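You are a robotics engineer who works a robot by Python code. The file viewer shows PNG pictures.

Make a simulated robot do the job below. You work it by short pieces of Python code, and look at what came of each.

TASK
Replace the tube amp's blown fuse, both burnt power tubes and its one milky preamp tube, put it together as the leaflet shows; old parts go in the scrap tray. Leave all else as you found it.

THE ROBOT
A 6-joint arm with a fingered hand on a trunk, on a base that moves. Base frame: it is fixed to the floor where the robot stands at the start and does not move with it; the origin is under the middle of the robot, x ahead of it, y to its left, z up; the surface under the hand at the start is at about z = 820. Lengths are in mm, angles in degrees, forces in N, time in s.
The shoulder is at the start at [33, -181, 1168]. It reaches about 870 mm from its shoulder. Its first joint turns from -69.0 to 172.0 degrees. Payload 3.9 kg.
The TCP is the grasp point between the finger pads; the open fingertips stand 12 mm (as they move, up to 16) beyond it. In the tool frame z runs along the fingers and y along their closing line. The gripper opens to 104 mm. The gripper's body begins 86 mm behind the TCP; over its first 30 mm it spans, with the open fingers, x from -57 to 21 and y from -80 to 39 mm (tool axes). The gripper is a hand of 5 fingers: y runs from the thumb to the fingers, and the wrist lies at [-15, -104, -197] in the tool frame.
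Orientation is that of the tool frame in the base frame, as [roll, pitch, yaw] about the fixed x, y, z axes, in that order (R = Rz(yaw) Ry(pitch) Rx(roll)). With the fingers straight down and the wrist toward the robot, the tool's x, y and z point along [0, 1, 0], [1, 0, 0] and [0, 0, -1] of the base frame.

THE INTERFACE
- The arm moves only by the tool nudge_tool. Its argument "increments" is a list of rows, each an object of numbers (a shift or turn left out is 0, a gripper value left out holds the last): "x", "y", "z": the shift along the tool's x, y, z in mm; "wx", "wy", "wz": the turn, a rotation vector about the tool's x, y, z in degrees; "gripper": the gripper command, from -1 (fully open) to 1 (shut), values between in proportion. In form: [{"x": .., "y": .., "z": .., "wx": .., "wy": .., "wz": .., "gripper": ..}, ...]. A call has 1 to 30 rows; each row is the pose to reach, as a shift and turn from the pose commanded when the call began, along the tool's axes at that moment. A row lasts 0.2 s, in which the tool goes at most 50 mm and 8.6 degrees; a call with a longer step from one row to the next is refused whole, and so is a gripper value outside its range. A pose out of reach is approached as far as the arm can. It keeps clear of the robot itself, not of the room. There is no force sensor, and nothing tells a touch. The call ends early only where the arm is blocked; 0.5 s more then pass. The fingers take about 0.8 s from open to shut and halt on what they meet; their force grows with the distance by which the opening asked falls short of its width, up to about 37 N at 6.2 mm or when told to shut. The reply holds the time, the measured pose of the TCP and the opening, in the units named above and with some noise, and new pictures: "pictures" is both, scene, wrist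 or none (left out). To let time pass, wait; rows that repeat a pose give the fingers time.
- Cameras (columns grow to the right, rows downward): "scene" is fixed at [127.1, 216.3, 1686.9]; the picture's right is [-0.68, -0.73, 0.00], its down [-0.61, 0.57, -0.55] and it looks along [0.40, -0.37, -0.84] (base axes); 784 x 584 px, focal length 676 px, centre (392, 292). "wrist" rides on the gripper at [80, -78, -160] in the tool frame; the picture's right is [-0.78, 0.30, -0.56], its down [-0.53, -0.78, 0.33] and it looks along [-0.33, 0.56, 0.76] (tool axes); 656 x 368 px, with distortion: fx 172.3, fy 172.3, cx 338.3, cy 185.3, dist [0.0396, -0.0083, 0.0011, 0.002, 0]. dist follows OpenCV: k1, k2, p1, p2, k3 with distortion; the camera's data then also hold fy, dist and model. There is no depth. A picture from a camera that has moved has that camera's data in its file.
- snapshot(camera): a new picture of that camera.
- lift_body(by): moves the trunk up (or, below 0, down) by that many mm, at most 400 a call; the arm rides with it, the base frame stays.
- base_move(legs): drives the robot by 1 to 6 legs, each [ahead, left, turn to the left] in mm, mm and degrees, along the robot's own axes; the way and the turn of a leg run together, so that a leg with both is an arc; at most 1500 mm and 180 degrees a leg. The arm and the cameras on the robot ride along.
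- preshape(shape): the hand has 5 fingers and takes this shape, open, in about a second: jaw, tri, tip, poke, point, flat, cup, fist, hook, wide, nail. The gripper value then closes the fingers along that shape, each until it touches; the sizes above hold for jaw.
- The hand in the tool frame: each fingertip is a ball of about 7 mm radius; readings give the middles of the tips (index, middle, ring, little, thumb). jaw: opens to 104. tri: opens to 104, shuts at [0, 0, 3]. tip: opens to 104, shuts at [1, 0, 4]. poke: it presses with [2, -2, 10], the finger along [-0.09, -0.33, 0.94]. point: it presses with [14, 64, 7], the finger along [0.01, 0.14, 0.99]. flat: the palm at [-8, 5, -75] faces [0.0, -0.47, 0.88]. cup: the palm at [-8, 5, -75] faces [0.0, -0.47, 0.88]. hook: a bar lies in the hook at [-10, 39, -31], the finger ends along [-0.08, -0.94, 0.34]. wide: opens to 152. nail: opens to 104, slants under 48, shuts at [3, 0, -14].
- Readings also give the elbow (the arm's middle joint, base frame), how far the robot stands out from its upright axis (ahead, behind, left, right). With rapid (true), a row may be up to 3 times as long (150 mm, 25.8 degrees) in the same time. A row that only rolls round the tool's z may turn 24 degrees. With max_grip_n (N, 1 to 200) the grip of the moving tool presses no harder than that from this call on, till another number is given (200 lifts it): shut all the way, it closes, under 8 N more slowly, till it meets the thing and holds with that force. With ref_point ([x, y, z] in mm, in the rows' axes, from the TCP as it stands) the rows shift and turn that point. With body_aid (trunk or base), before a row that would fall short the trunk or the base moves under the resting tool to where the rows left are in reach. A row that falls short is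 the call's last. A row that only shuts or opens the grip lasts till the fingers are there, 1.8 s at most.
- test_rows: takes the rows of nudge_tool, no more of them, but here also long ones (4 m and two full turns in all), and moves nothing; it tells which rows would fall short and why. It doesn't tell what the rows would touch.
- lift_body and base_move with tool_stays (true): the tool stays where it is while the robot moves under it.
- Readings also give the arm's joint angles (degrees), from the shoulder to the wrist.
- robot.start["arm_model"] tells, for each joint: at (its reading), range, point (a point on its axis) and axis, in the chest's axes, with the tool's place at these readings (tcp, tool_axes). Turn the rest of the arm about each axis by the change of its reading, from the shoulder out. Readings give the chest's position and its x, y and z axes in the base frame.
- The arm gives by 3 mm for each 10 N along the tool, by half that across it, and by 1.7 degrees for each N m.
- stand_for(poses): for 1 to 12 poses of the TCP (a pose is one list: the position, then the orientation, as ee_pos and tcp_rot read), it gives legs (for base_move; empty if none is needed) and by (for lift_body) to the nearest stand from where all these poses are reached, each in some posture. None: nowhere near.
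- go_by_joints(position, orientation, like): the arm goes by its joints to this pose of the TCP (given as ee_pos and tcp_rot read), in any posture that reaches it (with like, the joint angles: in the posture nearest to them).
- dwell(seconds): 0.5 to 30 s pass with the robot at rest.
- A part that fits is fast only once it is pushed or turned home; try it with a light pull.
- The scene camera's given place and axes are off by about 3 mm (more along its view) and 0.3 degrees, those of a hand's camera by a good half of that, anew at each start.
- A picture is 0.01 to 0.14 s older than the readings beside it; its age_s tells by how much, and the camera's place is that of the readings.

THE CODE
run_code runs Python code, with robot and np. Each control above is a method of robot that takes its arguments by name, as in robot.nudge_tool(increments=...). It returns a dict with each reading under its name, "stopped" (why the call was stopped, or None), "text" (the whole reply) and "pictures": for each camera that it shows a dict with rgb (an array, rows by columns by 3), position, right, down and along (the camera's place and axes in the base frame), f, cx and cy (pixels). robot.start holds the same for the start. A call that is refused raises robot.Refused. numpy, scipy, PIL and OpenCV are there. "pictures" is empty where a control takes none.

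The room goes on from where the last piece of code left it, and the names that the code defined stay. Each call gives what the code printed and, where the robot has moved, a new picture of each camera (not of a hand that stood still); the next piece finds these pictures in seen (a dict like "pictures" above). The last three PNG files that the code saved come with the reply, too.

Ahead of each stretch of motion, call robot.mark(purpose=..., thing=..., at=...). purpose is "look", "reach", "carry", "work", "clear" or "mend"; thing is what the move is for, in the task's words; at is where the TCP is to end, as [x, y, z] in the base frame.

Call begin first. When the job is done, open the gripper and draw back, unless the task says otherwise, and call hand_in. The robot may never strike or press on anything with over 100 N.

Request:
begin()

```text
The code runs in /workdir/runs/start0.
clock: 0.0
ee_pos: [525.5, -481.1, 938.1]
tcp_rot: [-179.9, 0.0, 90.1]
gripper_width: 103.8
shape: jaw
fingertips: [[5.5, 57.7, 3.5], [-11.1, 58.9, 3.8], [-28.2, 59.1, -0.3], [-43.2, 57.1, -19.2], [0.1, -58.9, 2.4]]
joint angles: [28.8, 53.6, 0.0, 99.6, 52.0, -82.6, 7.7]
elbow: [139.4, -448.2, 999.6]
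trunk travel left (down, up): [-275.0, 182.0]
robot x, y, heading: [2.4, 0.3, -0.2]
stands out: [601.0, 284.0, 284.0, 544.0]
chest position: [-5.1, -3.8, 1171.6]
chest axes: [[0.996, 0.0004, -0.0895], [0.0, 1.0, 0.0039], [0.0895, -0.0039, 0.996]]
at 0 s; pictures: scene, wrist
```

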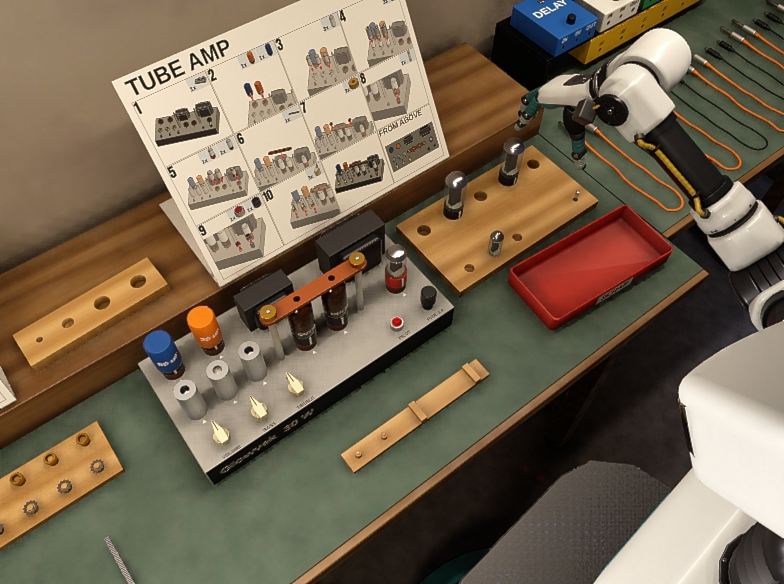

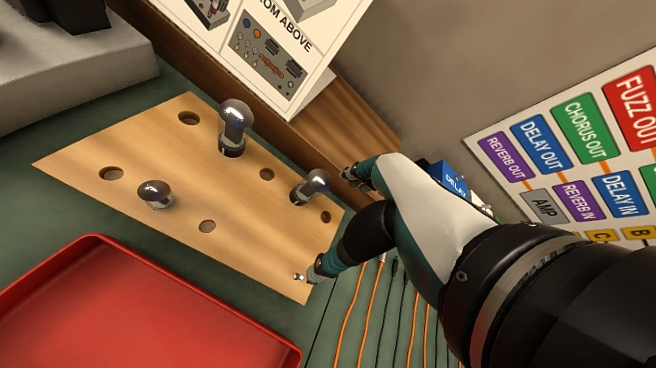

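```python
import cv2, json
from PIL import Image
print({k:v for k,v in robot.start.items() if k not in ('pictures',)})
P=robot.start['pictures']
for k in P:
    print(k,{a:b for a,b in P[k].items() if a!='rgb'})
def crop(rgb,box,s,name):
    x0,y0,x1,y1=box
    im=Image.fromarray(rgb).crop(box).resize((int((x1-x0)*s),int((y1-y0)*s)),Image.LANCZOS)
    im.save(name)
sc=P['scene']['rgb']
crop(sc,(100,0,460,290),4,'a.png')
crop(sc,(130,190,470,490),4,'b.png')
crop(sc,(380,110,700,340),4,'c.png')
```

```text
{'stopped': None, 'text': 'clock: 0.0\nee_pos: [525.5, -481.1, 938.1]\ntcp_rot: [-179.9, 0.0, 90.1]\ngripper_width: 103.8\nshape: jaw\nfingertips: [[5.5, 57.7, 3.5], [-11.1, 58.9, 3.8], [-28.2, 59.1, -0.3], [-43.2, 57.1, -19.2], [0.1, -58.9, 2.4]]\njoint angles: [28.8, 53.6, 0.0, 99.6, 52.0, -82.6, 7.7]\nelbow: [139.4, -448.2, 999.6]\ntrunk travel left (down, up): [-275.0, 182.0]\nrobot x, y, heading: [2.4, 0.3, -0.2]\nstands out: [601.0, 284.0, 284.0, 544.0]\nchest position: [-5.1, -3.8, 1171.6]\nchest axes: [[0.996, 0.0004, -0.0895], [0.0, 1.0, 0.0039], [0.0895, -0.0039, 0.996]]', 'clock': 0.0, 'ee_pos': [525.5, -481.1, 938.1], 'tcp_rot': [-179.9, 0.0, 90.1], 'gripper_width': 103.8, 'shape': 'jaw', 'fingertips': [[5.5, 57.7, 3.5], [-11.1, 58.9, 3.8], [-28.2, 59.1, -0.3], [-43.2, 57.1, -19.2], [0.1, -58.9, 2.4]], 'joint angles': [28.8, 53.6, 0.0, 99.6, 52.0, -82.6, 7.7], 'elbow': [139.4, -448.2, 999.6], 'trunk travel left (down, up)': [-275.0, 182.0], 'robot x, y, heading': [2.4, 0.3, -0.2], 'stands out': [601.0, 284.0, 284.0, 544.0], 'chest position': [-5.1, -3.8, 1171.6], 'chest axes': [[0.996, 0.0004, -0.0895], [0.0, 1.0, 0.0039], [0.0895, -0.0039, 0.996]], 'arm_model': {'at': [28.79, 53.55, 0.0, 99.61, 52.0, -82.58, 7.66], 'range': [[-66.0, 170.0], [-23.0, 147.0],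 [0.0, 0.0], [2.0, 144.0], [-164.0, 164.0], [-115.0, 115.0], [-172.0, 172.0]], 'point': [[38.4, -107.0, 1.4], [38.3, -176.7, 1.7], [66.8, -256.8, -49.7], [159.3, -443.6, -155.1], [251.2, -454.2, -113.3], [425.4, -487.3, 8.5], [462.3, -487.6, -32.3]], 'axis': [[-0.0003, -1.0, 0.0039], [-0.8758, -0.0016, -0.4828], [0.0, 0.0, 0.0], [-0.3885, -0.5912, 0.7068], [0.8157, 0.1361, 0.5623], [0.0985, -0.9904, 0.0968], [0.6707, -0.0058, -0.7417]], 'slides': [False, False, False, False, False, False, False], 'tcp': [547.0, -473.7, -178.7], 'tool_axes': [[0.0004, 1.0, -0.0075], [0.996, 0.0003, 0.0892], [0.0892, -0.0075, -0.996]]}}
scene {'position': array([ 127.1,  216.3, 1686.9]), 'right': array([-0.6796, -0.7336,  0.    ]), 'down': array([-0.6141,  0.5689, -0.5471]), 'along': array([ 0.4013, -0.3718, -0.8371]), 'f': 676.3, 'cx': 392.0, 'cy': 292.0, 'age_s': 0.03}
wrist {'position': array([ 446.3, -401.4, 1097.6]), 'right': array([ 0.2975, -0.7759,  0.5563]), 'down': array([-0.7771, -0.5353, -0.331 ]), 'along': array([ 0.5546, -0.3339, -0.7622]), 'f': 172.3, 'cx': 338.3, 'cy': 185.3, 'fy': 172.3, 'dist': array([ 0.0396, -0.0083,  0.0011,  0.002 ,  0.    ]), 'model': 'radial', 'age_s': 0.031}
at 0 s; pictures: a.png, b.png, c.png
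```

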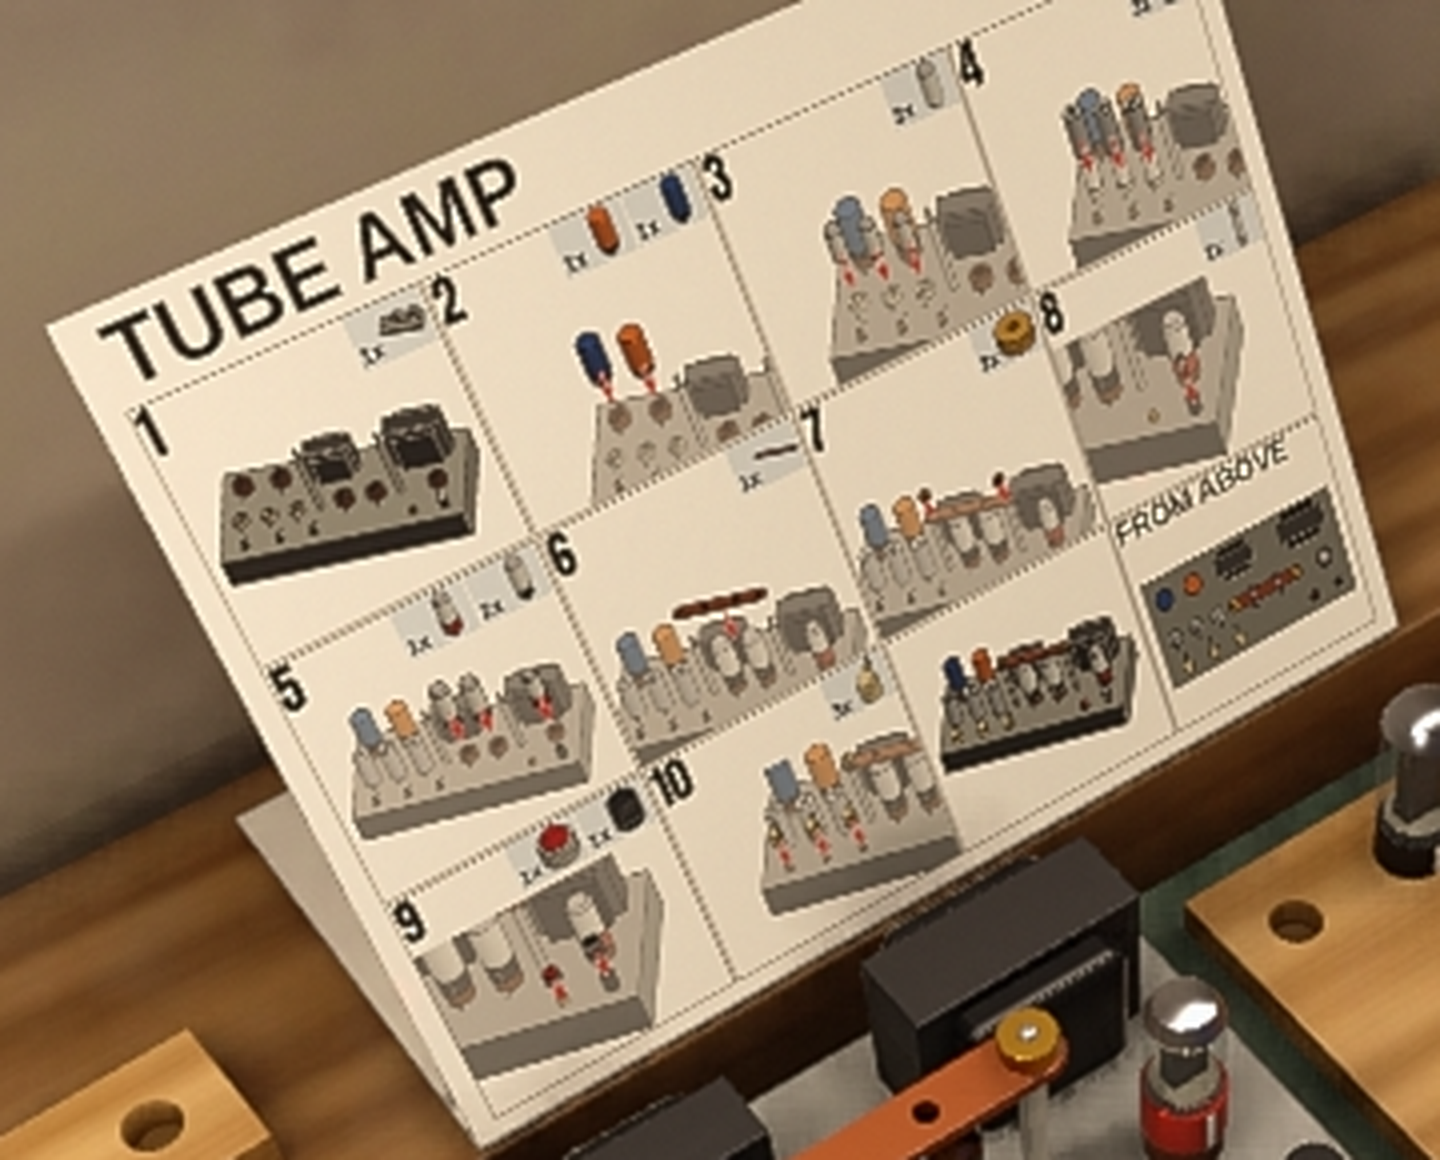

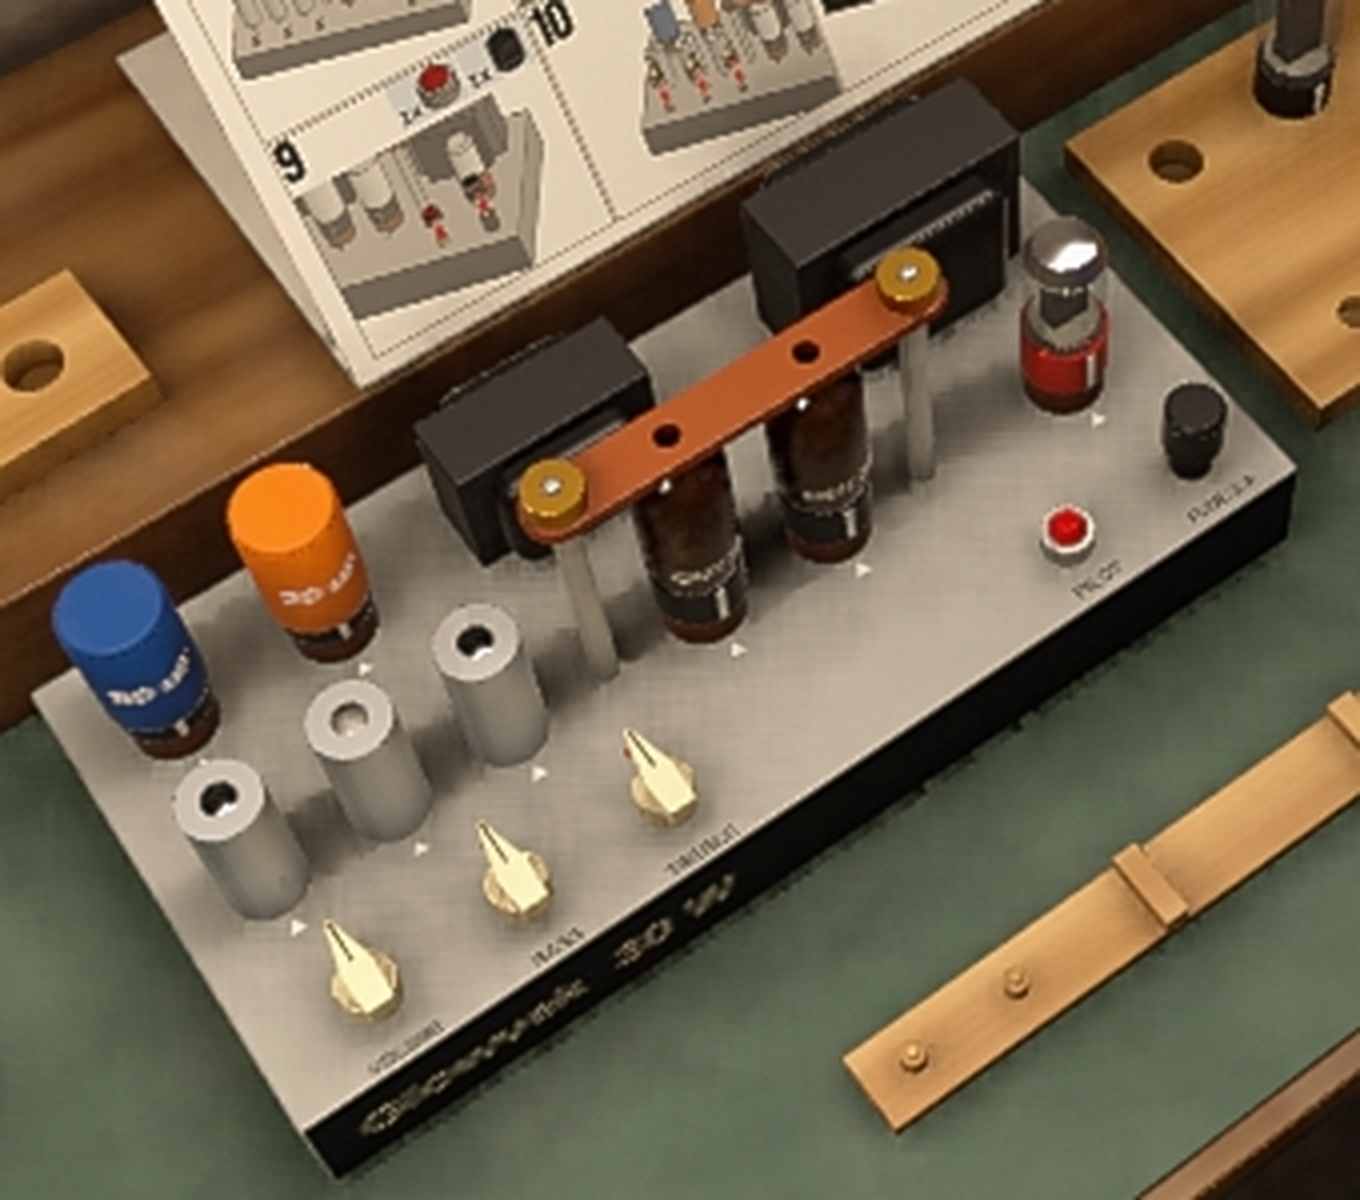

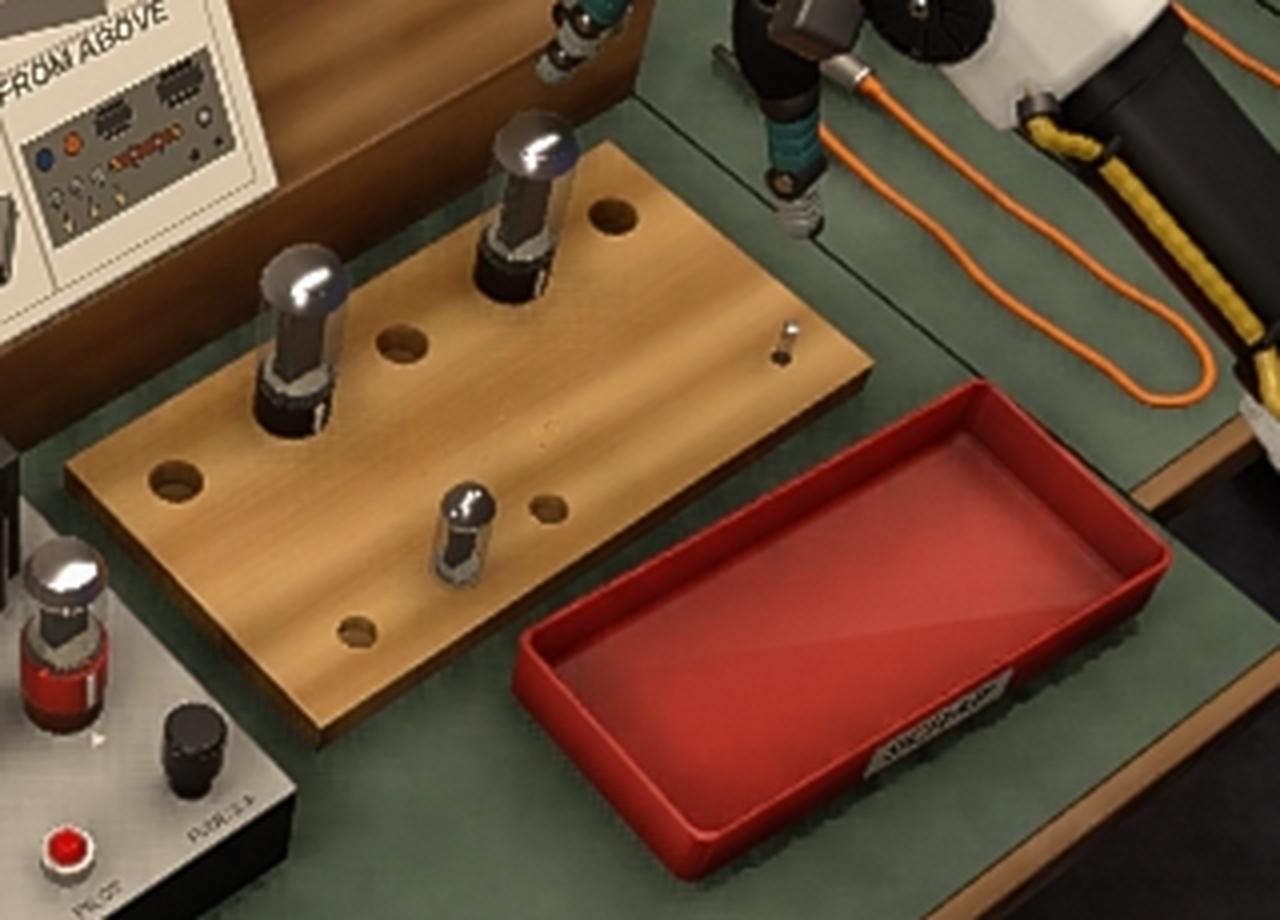

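```python
def avg(cam,n=6):
    ims=[];
    for i in range(n):
        r=robot.snapshot(camera=cam)
        p=r['pictures'][cam]; ims.append(p['rgb'].astype(float))
    p=dict(p); p['rgb']=np.clip(np.mean(ims,0)+.5,0,255).astype(np.uint8)
    return p
S0=avg('scene',10); W0=avg('wrist',6)
print({a:b for a,b in S0.items() if a!='rgb'})
def ray(p,u,v):
    if 'dist' in p:
        K=np.array([[p['f'],0,p['cx']],[0,p['fy'],p['cy']],[0,0,1]])
        q=cv2.undistortPointsIter(np.array([[[u,v]]],float),K,np.array(p['dist'],float),None,None,(3,50,1e-9))[0,0]
        x,y=q
    else:
        x=(u-p['cx'])/p['f']; y=(v-p['cy'])/p['f']
    d=np.array(p['right'])*x+np.array(p['down'])*y+np.array(p['along'])
    return np.array(p['position'],float),d/np.linalg.norm(d)
def onz(p,u,v,z):
    o,d=ray(p,u,v); return o+d*(z-o[2])/d[2]
def proj(p,X):
    X=np.atleast_2d(np.array(X,float))-np.array(p['position'])
    c=np.stack([X@np.array(p['right']),X@np.array(p['down']),X@np.array(p['along'])],1)
    if 'dist' in p:
        K=np.array([[p['f'],0,p['cx']],[0,p['fy'],p['cy']],[0,0,1]])
        uv=cv2.projectPoints(c.reshape(-1,1,3),np.zeros(3),np.zeros(3),K,np.array(p['dist'],float))[0][:,0]
    else:
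        uv=np.stack([p['cx']+p['f']*c[:,0]/c[:,2],p['cy']+p['f']*c[:,1]/c[:,2]],1)
    return uv if len(uv)>1 else uv[0]
def tri(obs):
    A=np.zeros((3,3));b=np.zeros(3);rs=[]
    for p,u,v in obs:
        o,d=ray(p,u,v);M=np.eye(3)-np.outer(d,d);A+=M;b+=M@o;rs.append((o,M))
    X=np.linalg.solve(A,b)
    return X,[round(float(np.linalg.norm(M@(X-o))),2) for o,M in rs]
from PIL import ImageDraw
def zoom(p,box,s,name,grid=10,pts=None,gamma=1.0):
    rgb=p['rgb'] if isinstance(p,dict) else p
    if gamma!=1: rgb=(255*(rgb/255.)**gamma).astype(np.uint8)
    x0,y0,x1,y1=[int(a) for a in box]
    im=Image.fromarray(rgb).crop((x0,y0,x1,y1)).resize((int((x1-x0)*s),int((y1-y0)*s)),Image.BICUBIC)
    d=ImageDraw.Draw(im)
    if grid:
        for x in range((x0//grid+1)*grid,x1,grid):
            X=(x-x0+.5)*s; d.line([(X,0),(X,8)],fill=(0,255,255)); d.text((X+2,8),str(x),fill=(0,255,255))
        for y in range((y0//grid+1)*grid,y1,grid):
            Y=(y-y0+.5)*s; d.line([(0,Y),(8,Y)],fill=(0,255,255)); d.text((10,Y-5),str(y),fill=(0,255,255))
    if pts is not None:
        for u,v in np.atleast_2d(pts):
            X=(u-x0+.5)*s;Y=(v-y0+.5)*s
            d.ellipse([X-1.5,Y-1.5,X+1.5,Y+1.5],fill=(0,255,0))
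    if name: im.save(name)
    return im
np.set_printoptions(precision=1,suppress=True)
zoom(S0,(230,0,450,200),6,'a.png',0)
zoom(S0,(150,120,400,290),6,'b.png',0)
zoom(W0,(0,0,400,368),3.5,'c.png',20)
```

```text
{'position': array([ 127.1,  216.3, 1686.9]), 'right': array([-0.6796, -0.7336,  0.    ]), 'down': array([-0.6141,  0.5689, -0.5471]), 'along': array([ 0.4013, -0.3718, -0.8371]), 'f': 676.3, 'cx': 392.0, 'cy': 292.0, 'age_s': 0.03}
at 0 s; pictures: a.png, b.png, c.png
```

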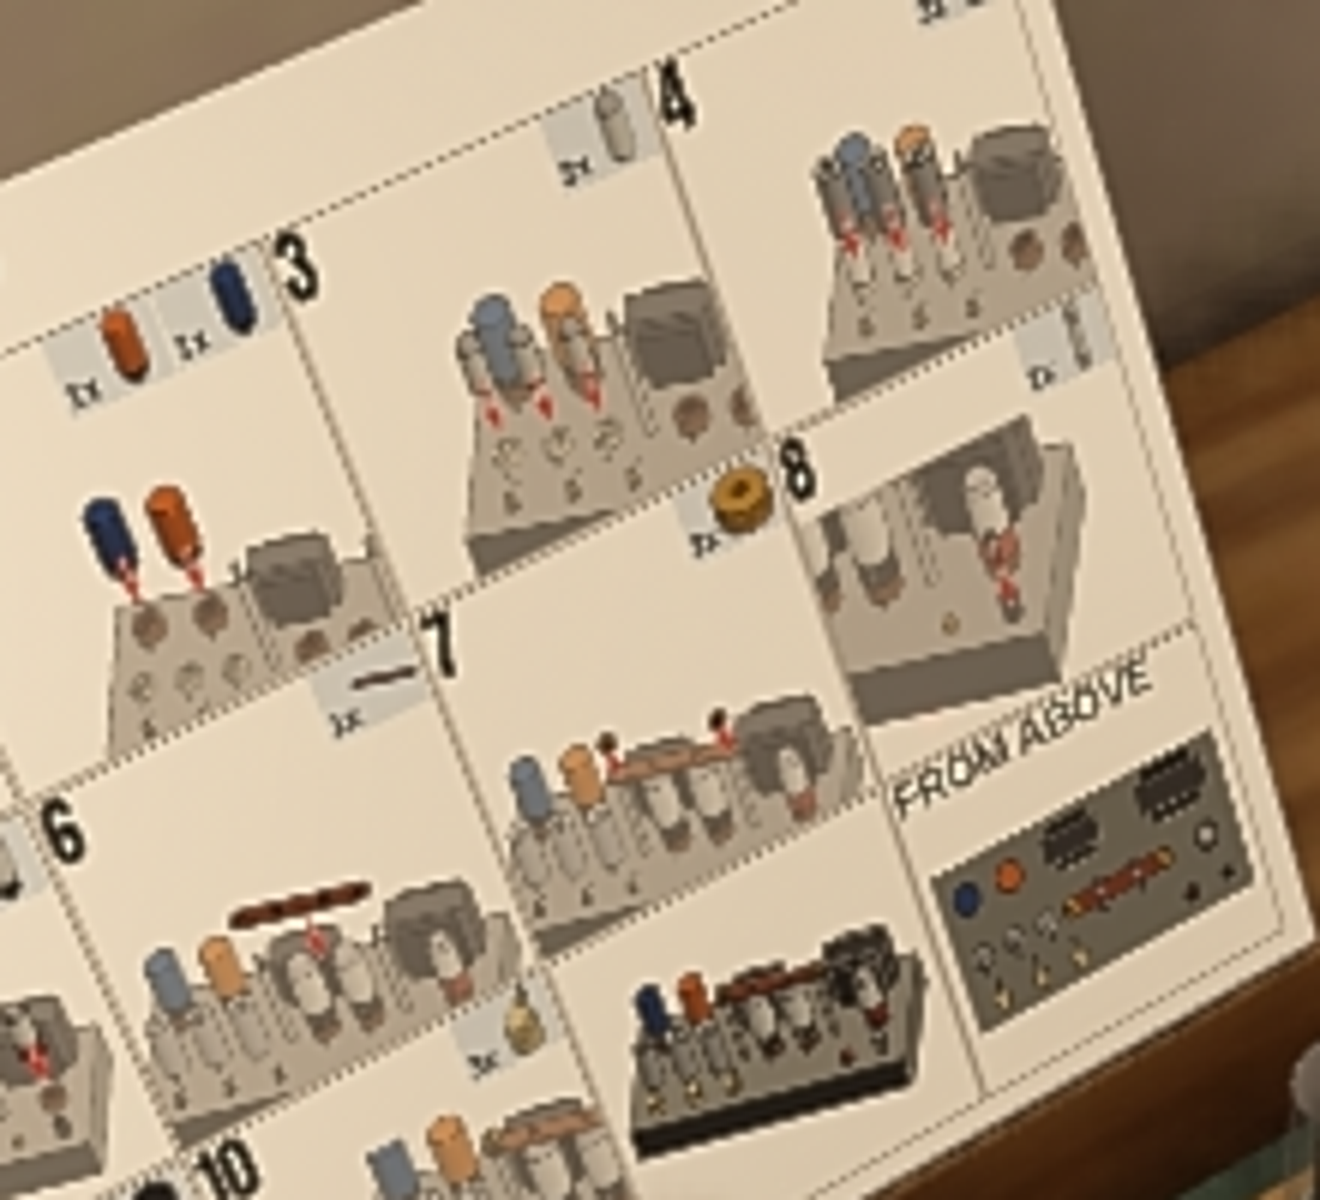

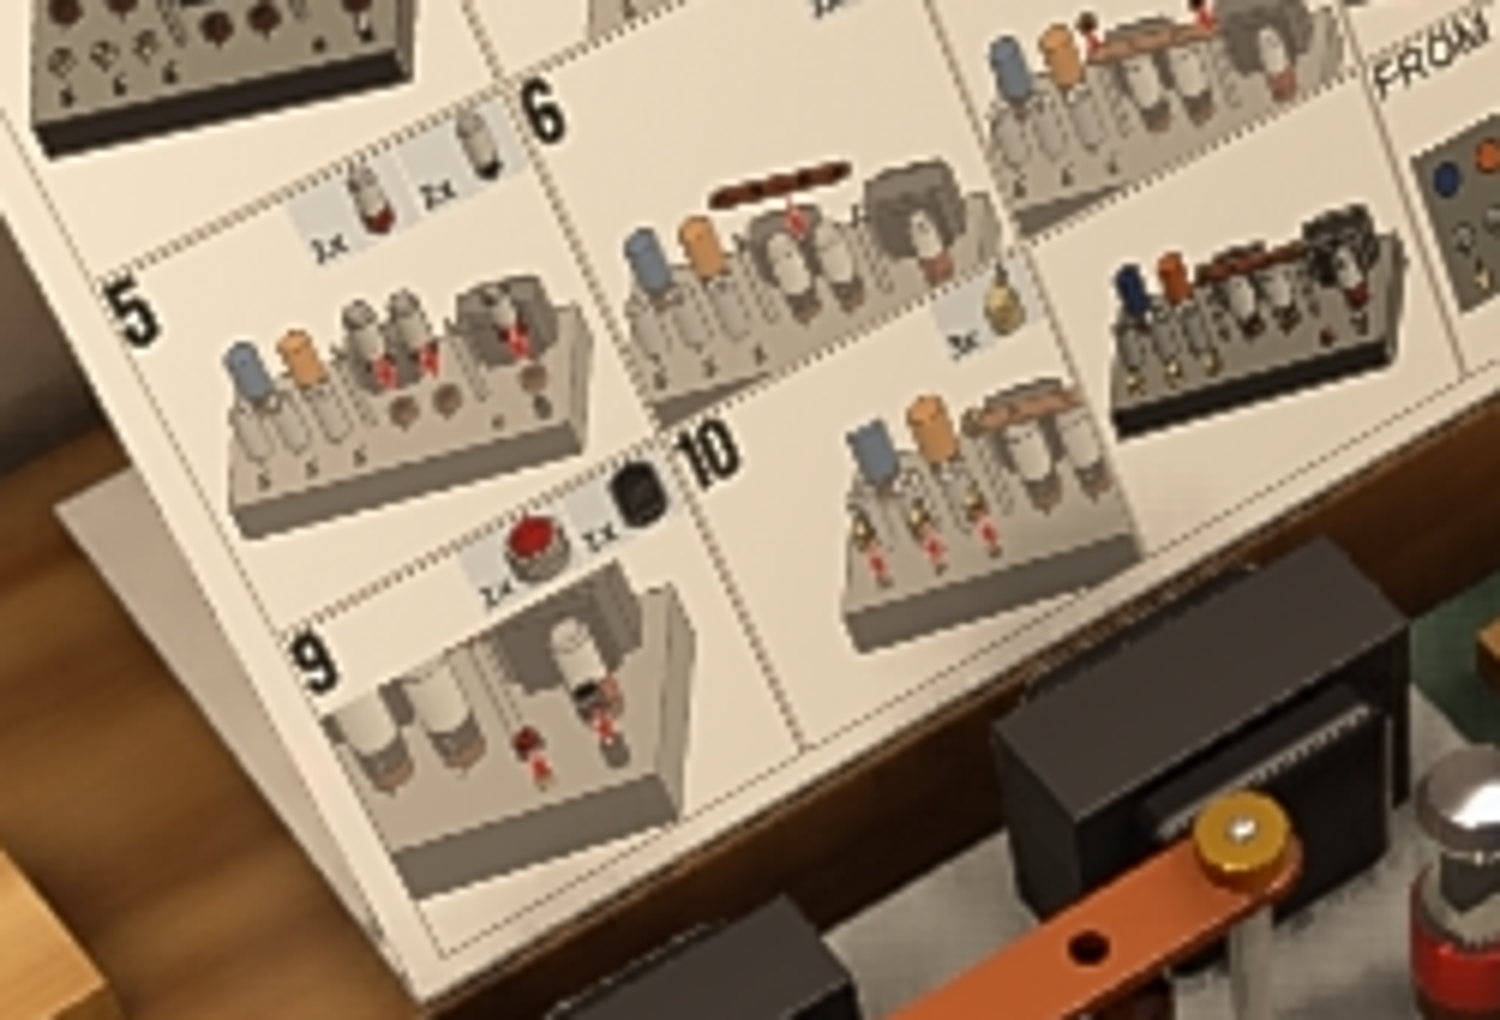

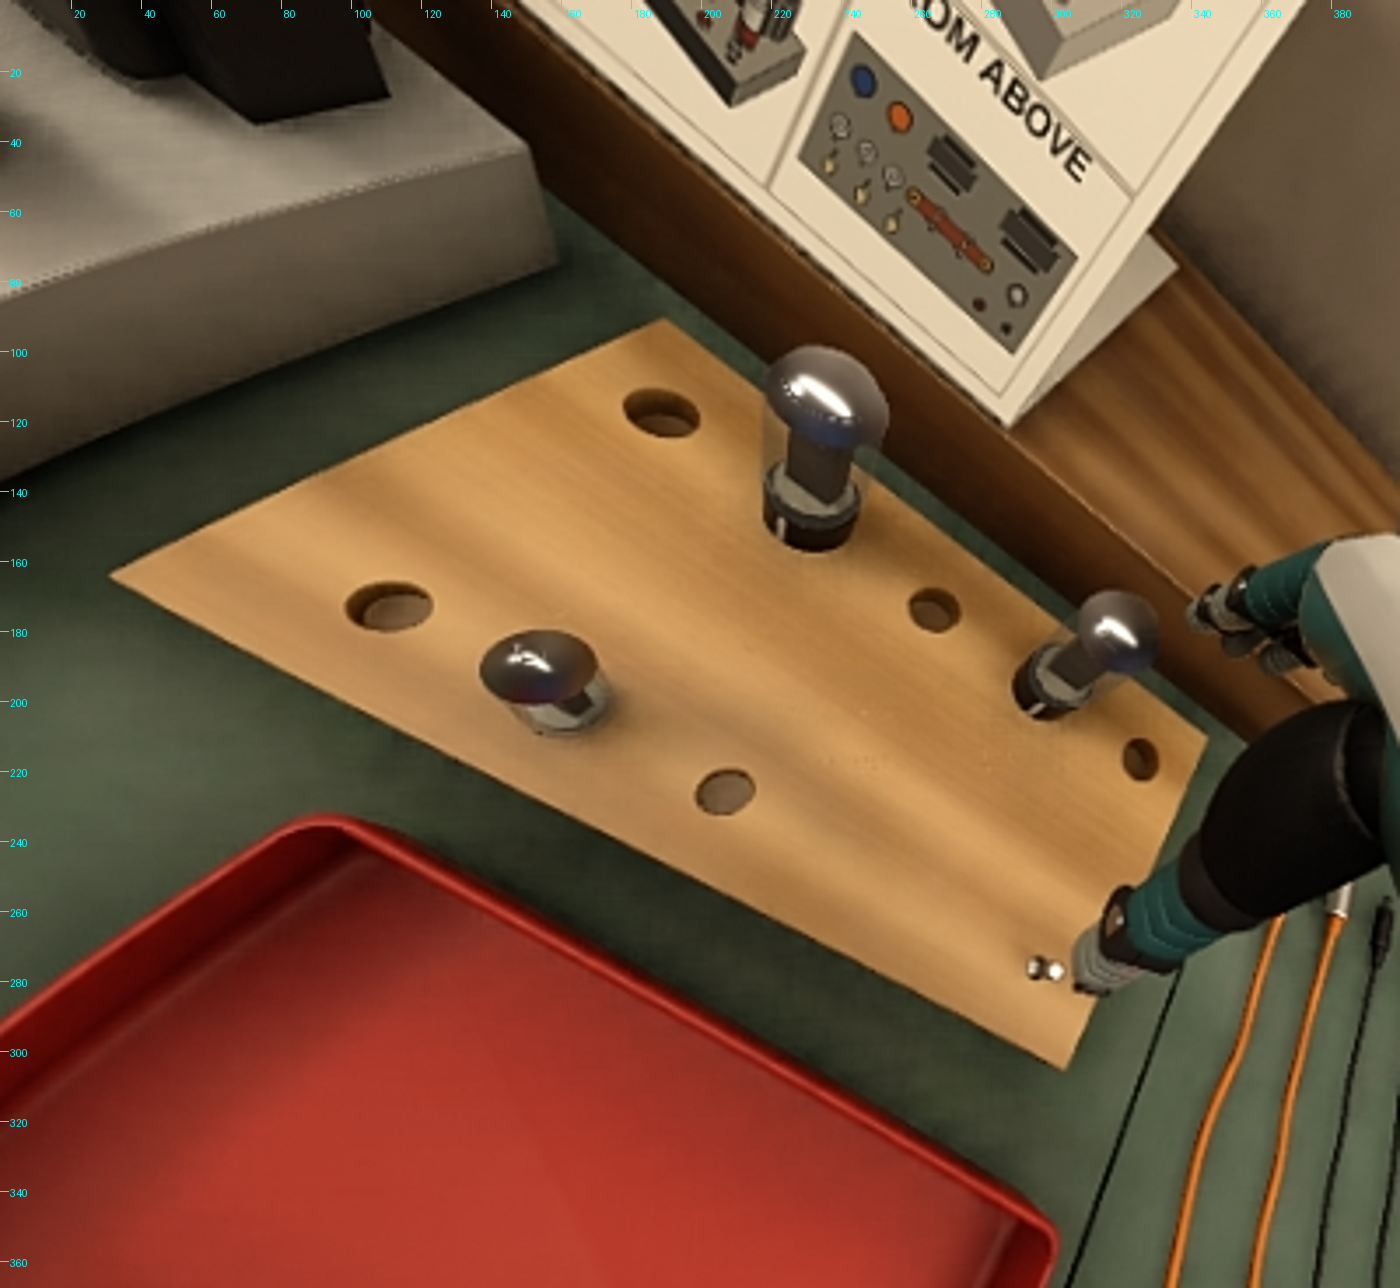

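```python
def sc4(x,y): return (380+x/4-.5,110+y/4-.5)
def w35(x,y): return (x/3.5-.5,y/3.5-.5)
pairs={'bBL':((67,465),(664,319)),'bFL':((320,727),(109,576)),'bFR':((873,362),(1065,1070)),'bBR':((607,140),(1208,740)),
'h1':((176,481),(661,412)),'h3':((402,344),(934,610)),'h5':((613,216),(1140,759)),'s1':((357,632),(389,606)),'s3':((548,509),(725,792)),
'fusetop':((792,328),(1055,971)),'fusehole':((781,358),(1037,968))}
for k,(a,b) in pairs.items():
    print(k,*tri([(S0,*sc4(*a)),(W0,*w35(*b))]))
zoom(S0,(130,290,320,490),7,'a.png',10)
zoom(S0,(230,200,460,380),6.5,'b.png',10)
zoom(S0,(330,340,510,480),7,'c.png',10)
```

```text
bBL [ 622.8 -251.9  838.3] [0.44, 0.44]
bFL [ 466.8 -236.   837.7] [0.45, 0.45]
bFR [ 437.4 -531.7  837.3] [1.02, 1.02]
bBR [ 590.9 -543.1  844.2] [0.3, 0.3]
h1 [ 586.1 -277.2  839.8] [0.17, 0.17]
h3 [ 573.6 -394.9  841. ] [0.17, 0.17]
h5 [ 559.9 -509.7  845.7] [0.69, 0.69]
s1 [ 487.1 -277.3  838.8] [0.49, 0.49]
s3 [ 477.  -375.7  838.9] [0.68, 0.68]
fusetop [ 464.  -504.2  857.5] [1.37, 1.37]
fusehole [ 464.1 -504.2  839.1] [1.18, 1.18]
at 0 s; pictures: a.png, b.png, c.png
```

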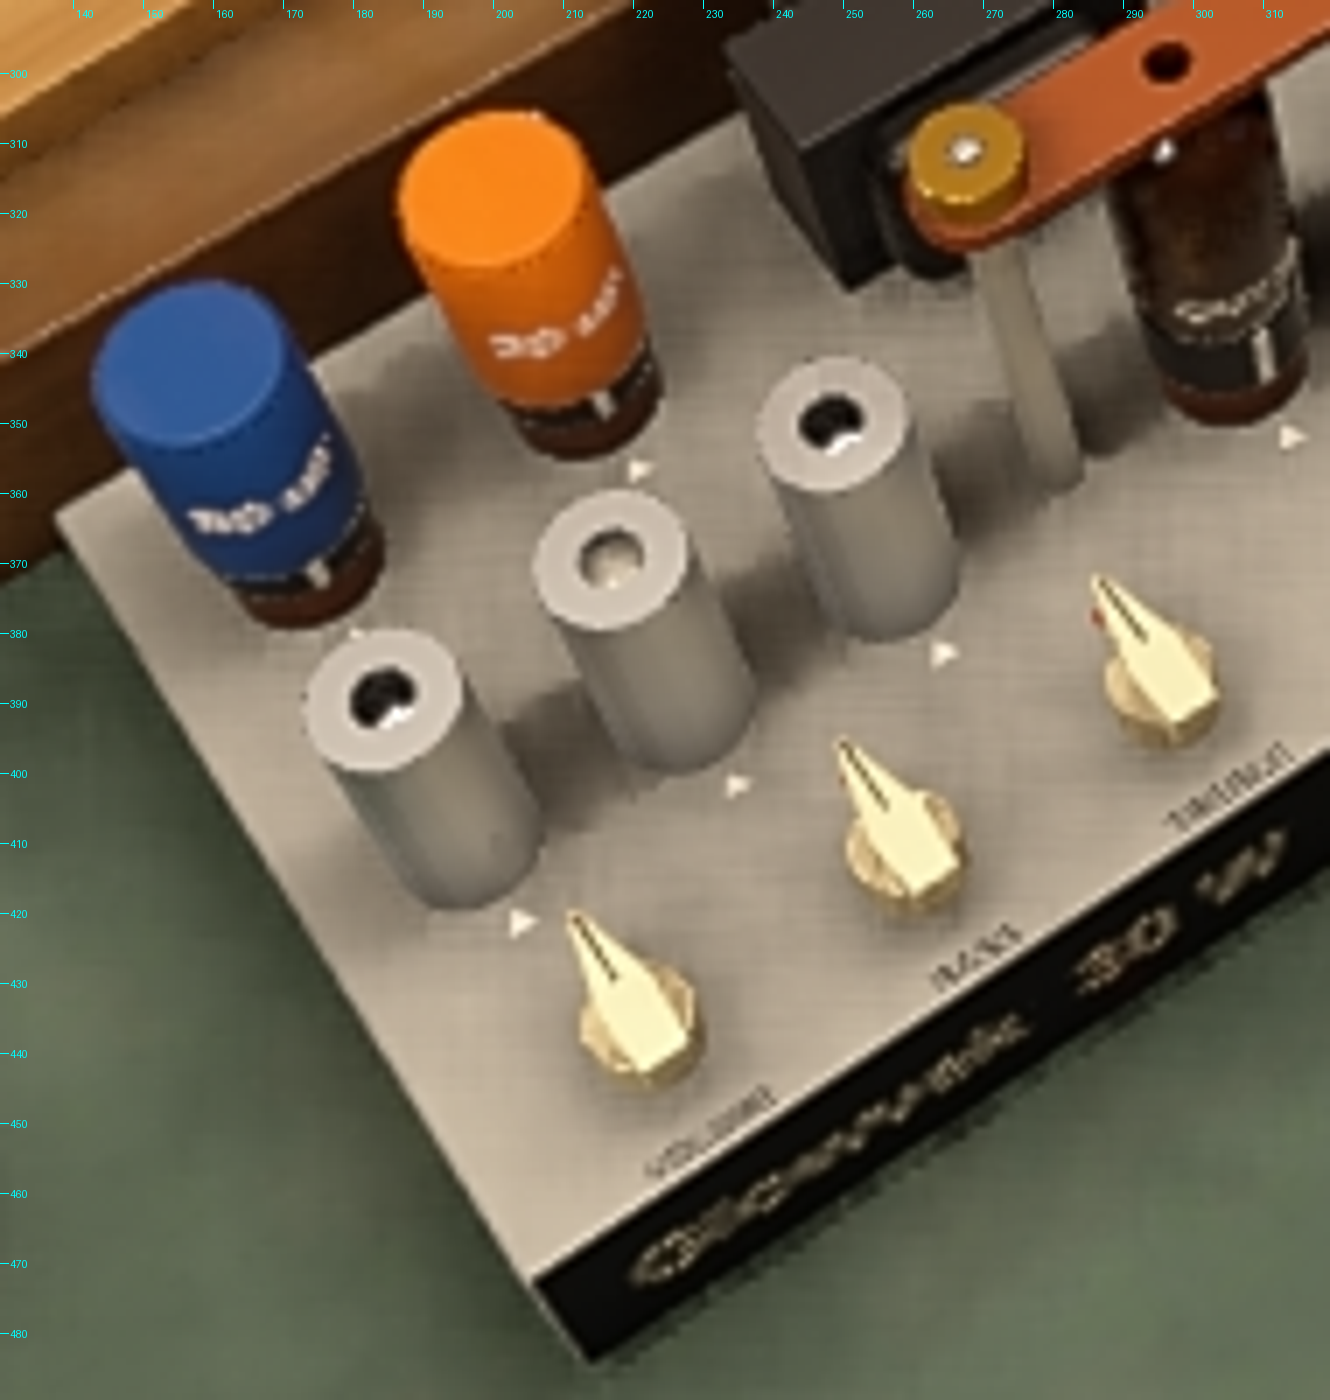

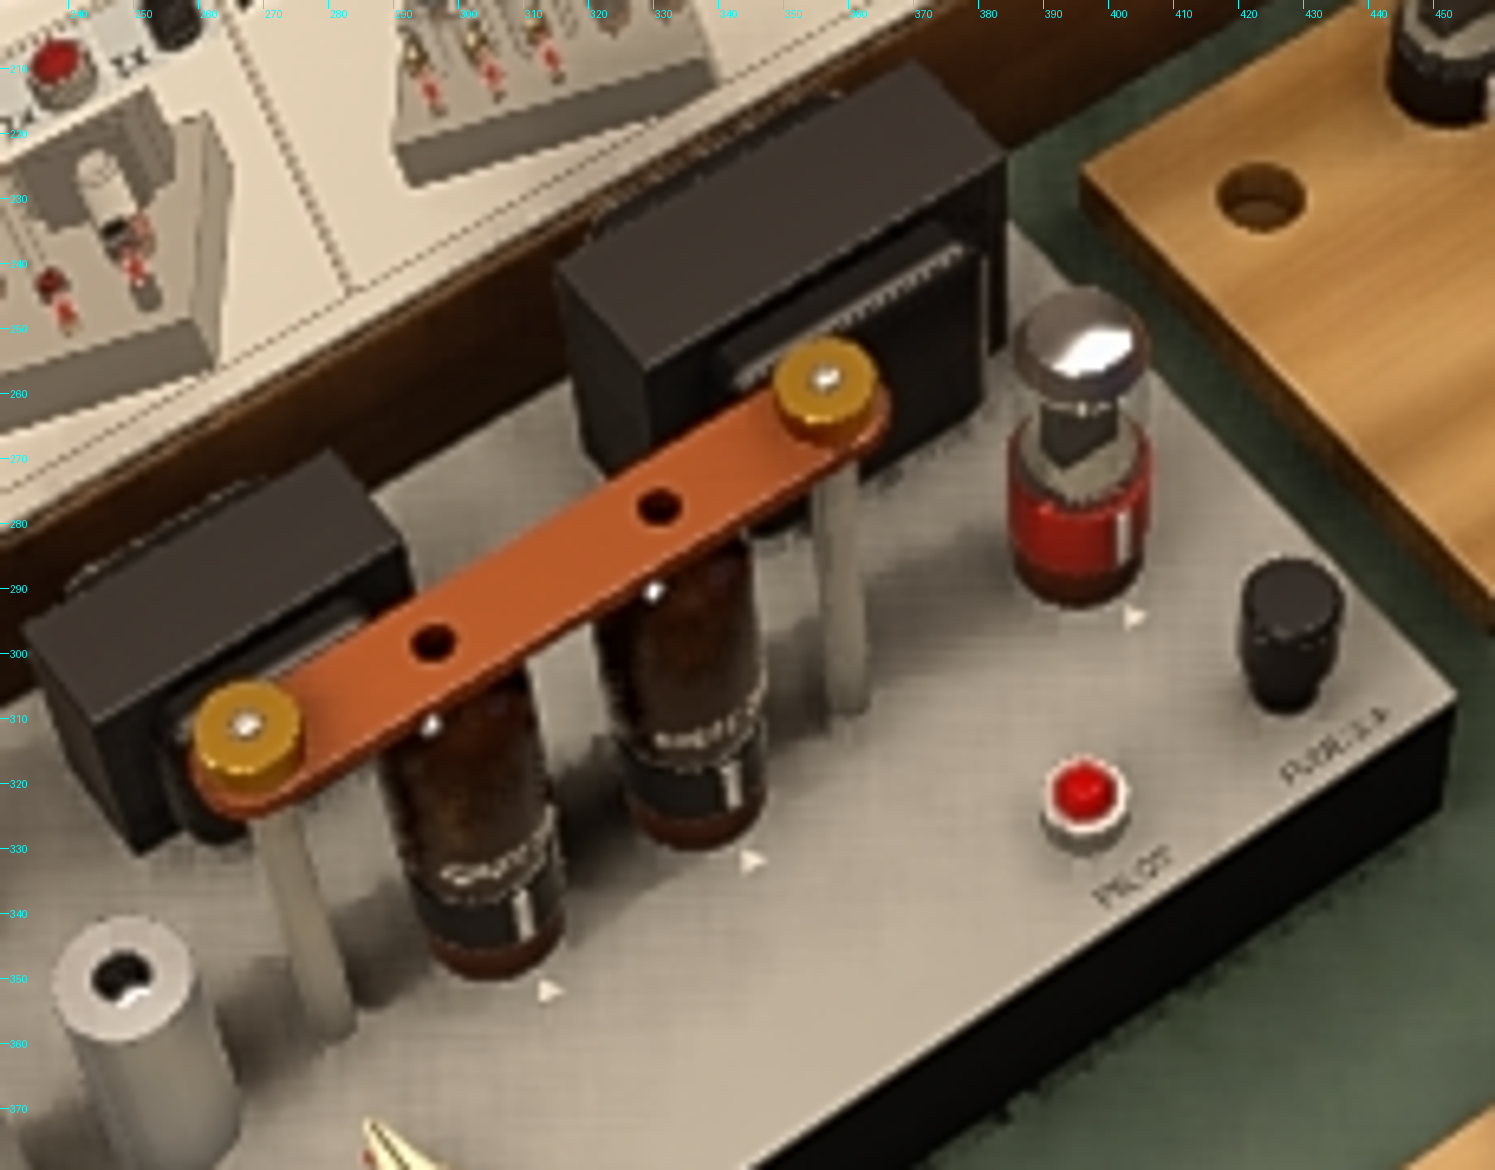

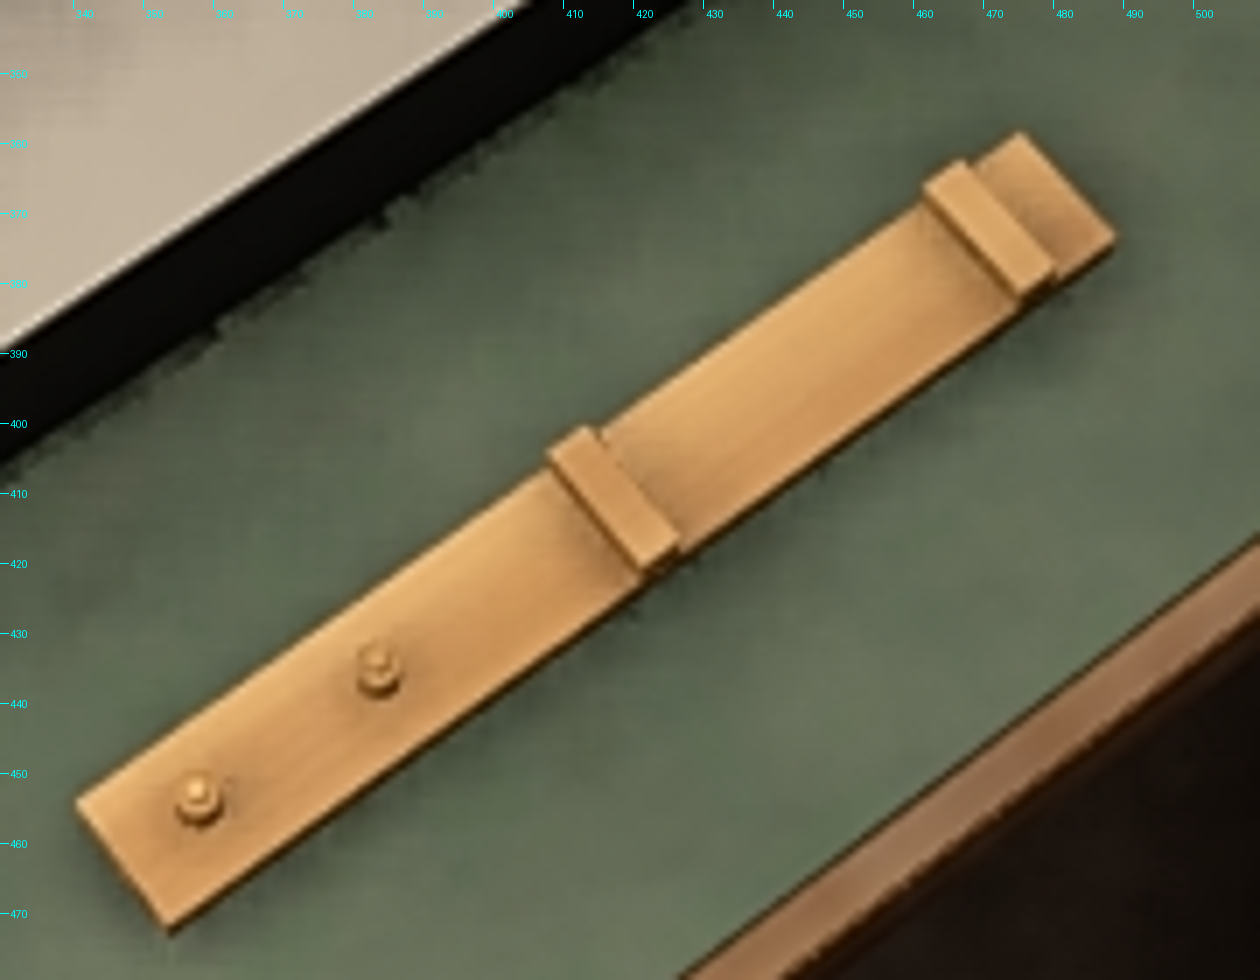

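```python
def vert(p,bot,zb,top):
    B=onz(p,*bot,zb); o,d=ray(p,*top)
    t=np.dot(B[:2]-o[:2],d[:2])/np.dot(d[:2],d[:2]); T=o+t*d
    return B,T
a7=lambda x,y:(130+x/7-.5,290+y/7-.5)
b65=lambda x,y:(230+x/6.5-.5,200+y/6.5-.5)
c7=lambda x,y:(330+x/7-.5,340+y/7-.5)
print('chassis',vert(S0,a7(588,1362),820,a7(531,1281)), vert(S0,b65(1443,808),820,b65(1457,692)))
print('BR chassis corner', tri([(S0,*b65(1008,215)),(W0,*w35(526,144))]))
for z in (860,865,870):
    print(z,[onz(S0,*q,z) for q in (a7(531,1281),a7(55,517),b65(1457,692))])
ZC=865
print('postL',vert(S0,a7(1054,470),ZC,a7(965,150)))
print('postR',vert(S0,b65(846,695),ZC,b65(826,378)))
print('shield2',vert(S0,a7(680,708),ZC,a7(611,560)))
print('shield1',vert(S0,a7(465,842),ZC,a7(383,700)))
print('shield3',vert(S0,a7(886,575),ZC,a7(832,423)))
print('fuse',vert(S0,b65(1284,685),ZC,b65(1291,598)))
print('rect',vert(S0,b65(1077,553),ZC,b65(1083,335)))
print('T1',onz(S0,*b65(495,920),ZC),'T2',onz(S0,*b65(697,792),ZC))
print('marks',[onz(S0,*q,ZC) for q in (b65(549,990),b65(752,860),b65(1133,617),a7(521,921),a7(736,785),a7(943,653))])
print('strip',[onz(S0,*c7(*q),825) for q in ((76,803),(168,925),(1117,234),(1020,131))])
print('pegs',[onz(S0,*c7(*q),825) for q in ((199,805),(379,677))])
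print('bridges',[onz(S0,*c7(*q),835) for q in ((547,455),(585,425),(680,540),(641,568),(923,187),(961,159),(1054,270),(1018,297))])
print('tray',[onz(S0,*sc4(*q),850) for q in ((522,640),(980,378),(1172,552),(703,840))])
print('shelfboard',[onz(S0,*q,900) for q in ((39,339),(68,323),(102,303),(137,282))])
print('table edge',[onz(S0,*q,820) for q in ((700,268),(300,575))])
```

```text
chassis (array([482. , 201.8, 820. ]), array([482. , 201.7, 866. ])) (array([ 441.2, -195.2,  820. ]), array([ 441.7, -194.8,  869.9]))
BR chassis corner (array([ 614.6, -214. ,  873.6]), [9.25, 9.25])
860 [array([484.5, 201.6, 860. ]), array([674.5, 183.4, 860. ]), array([ 445.5, -199.8,  860. ])]
865 [array([482.4, 201.7, 865. ]), array([671.2, 183.6, 865. ]), array([ 443.6, -197.3,  865. ])]
870 [array([480.2, 201.8, 870. ]), array([667.9, 183.8, 870. ]), array([ 441.6, -194.8,  870. ])]
postL (array([547.6,  35.2, 865. ]), array([547.3,  34.3, 983.8]))
postR (array([534.5, -98. , 865. ]), array([534. , -98.6, 983.4]))
shield2 (array([555.5, 118.2, 865. ]), array([555.4, 117.8, 926.8]))
shield1 (array([560.2, 163.4, 865. ]), array([560.2, 162.8, 926.3]))
shield3 (array([551.6,  72.8, 865. ]), array([551.4,  72.4, 926.2]))
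fuse (array([ 470.8, -170.6,  865. ]), array([ 470.8, -170.6,  900. ]))
rect (array([ 527.5, -161. ,  865. ]), array([ 526.8, -161.7,  947.1]))
T1 [542.9  -5.8 865. ] T2 [537.8 -57.9 865. ]
marks [array([522. ,  -3.5, 865. ]), array([516.8, -55.6, 865. ]), array([ 506.4, -158.4,  865. ]), array([540.1, 164.6, 865. ]), array([535.4, 119.6, 865. ]), array([530.8,  74.7, 865. ])]
strip [array([399.4,  56.7, 825. ]), array([370. ,  59.3, 825. ]), array([ 347. , -174.3,  825. ]), array([ 376.3, -176.9,  825. ])]
pegs [array([383.4,  40. , 825. ]), array([379. ,  -1.9, 825. ])]
bridges [array([387.3, -53.7, 835. ]), array([386.8, -63.4, 835. ]), array([357.2, -60.3, 835. ]), array([358.2, -50.8, 835. ]), array([ 378. , -148.9,  835. ]), array([ 377.2, -159.1,  835. ]), array([ 347.6, -154.7,  835. ]), array([ 348.4, -145.2,  835. ])]
tray [array([ 436.9, -313.8,  850. ]), array([ 397.6, -546.4,  850. ]), array([ 294.1, -529.1,  850. ]), array([ 333.8, -295.7,  850. ])]
shelfboard [array([768.5, 261.8, 900. ]), array([764.8, 221.5, 900. ]), array([762.1, 171.7, 900. ]), array([759.9, 118. , 900. ])]
table edge [array([ 247.5, -553.5,  820. ]), array([319.6, 188.7, 820. ])]
at 0 s; pictures: none, as the robot has not moved
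```

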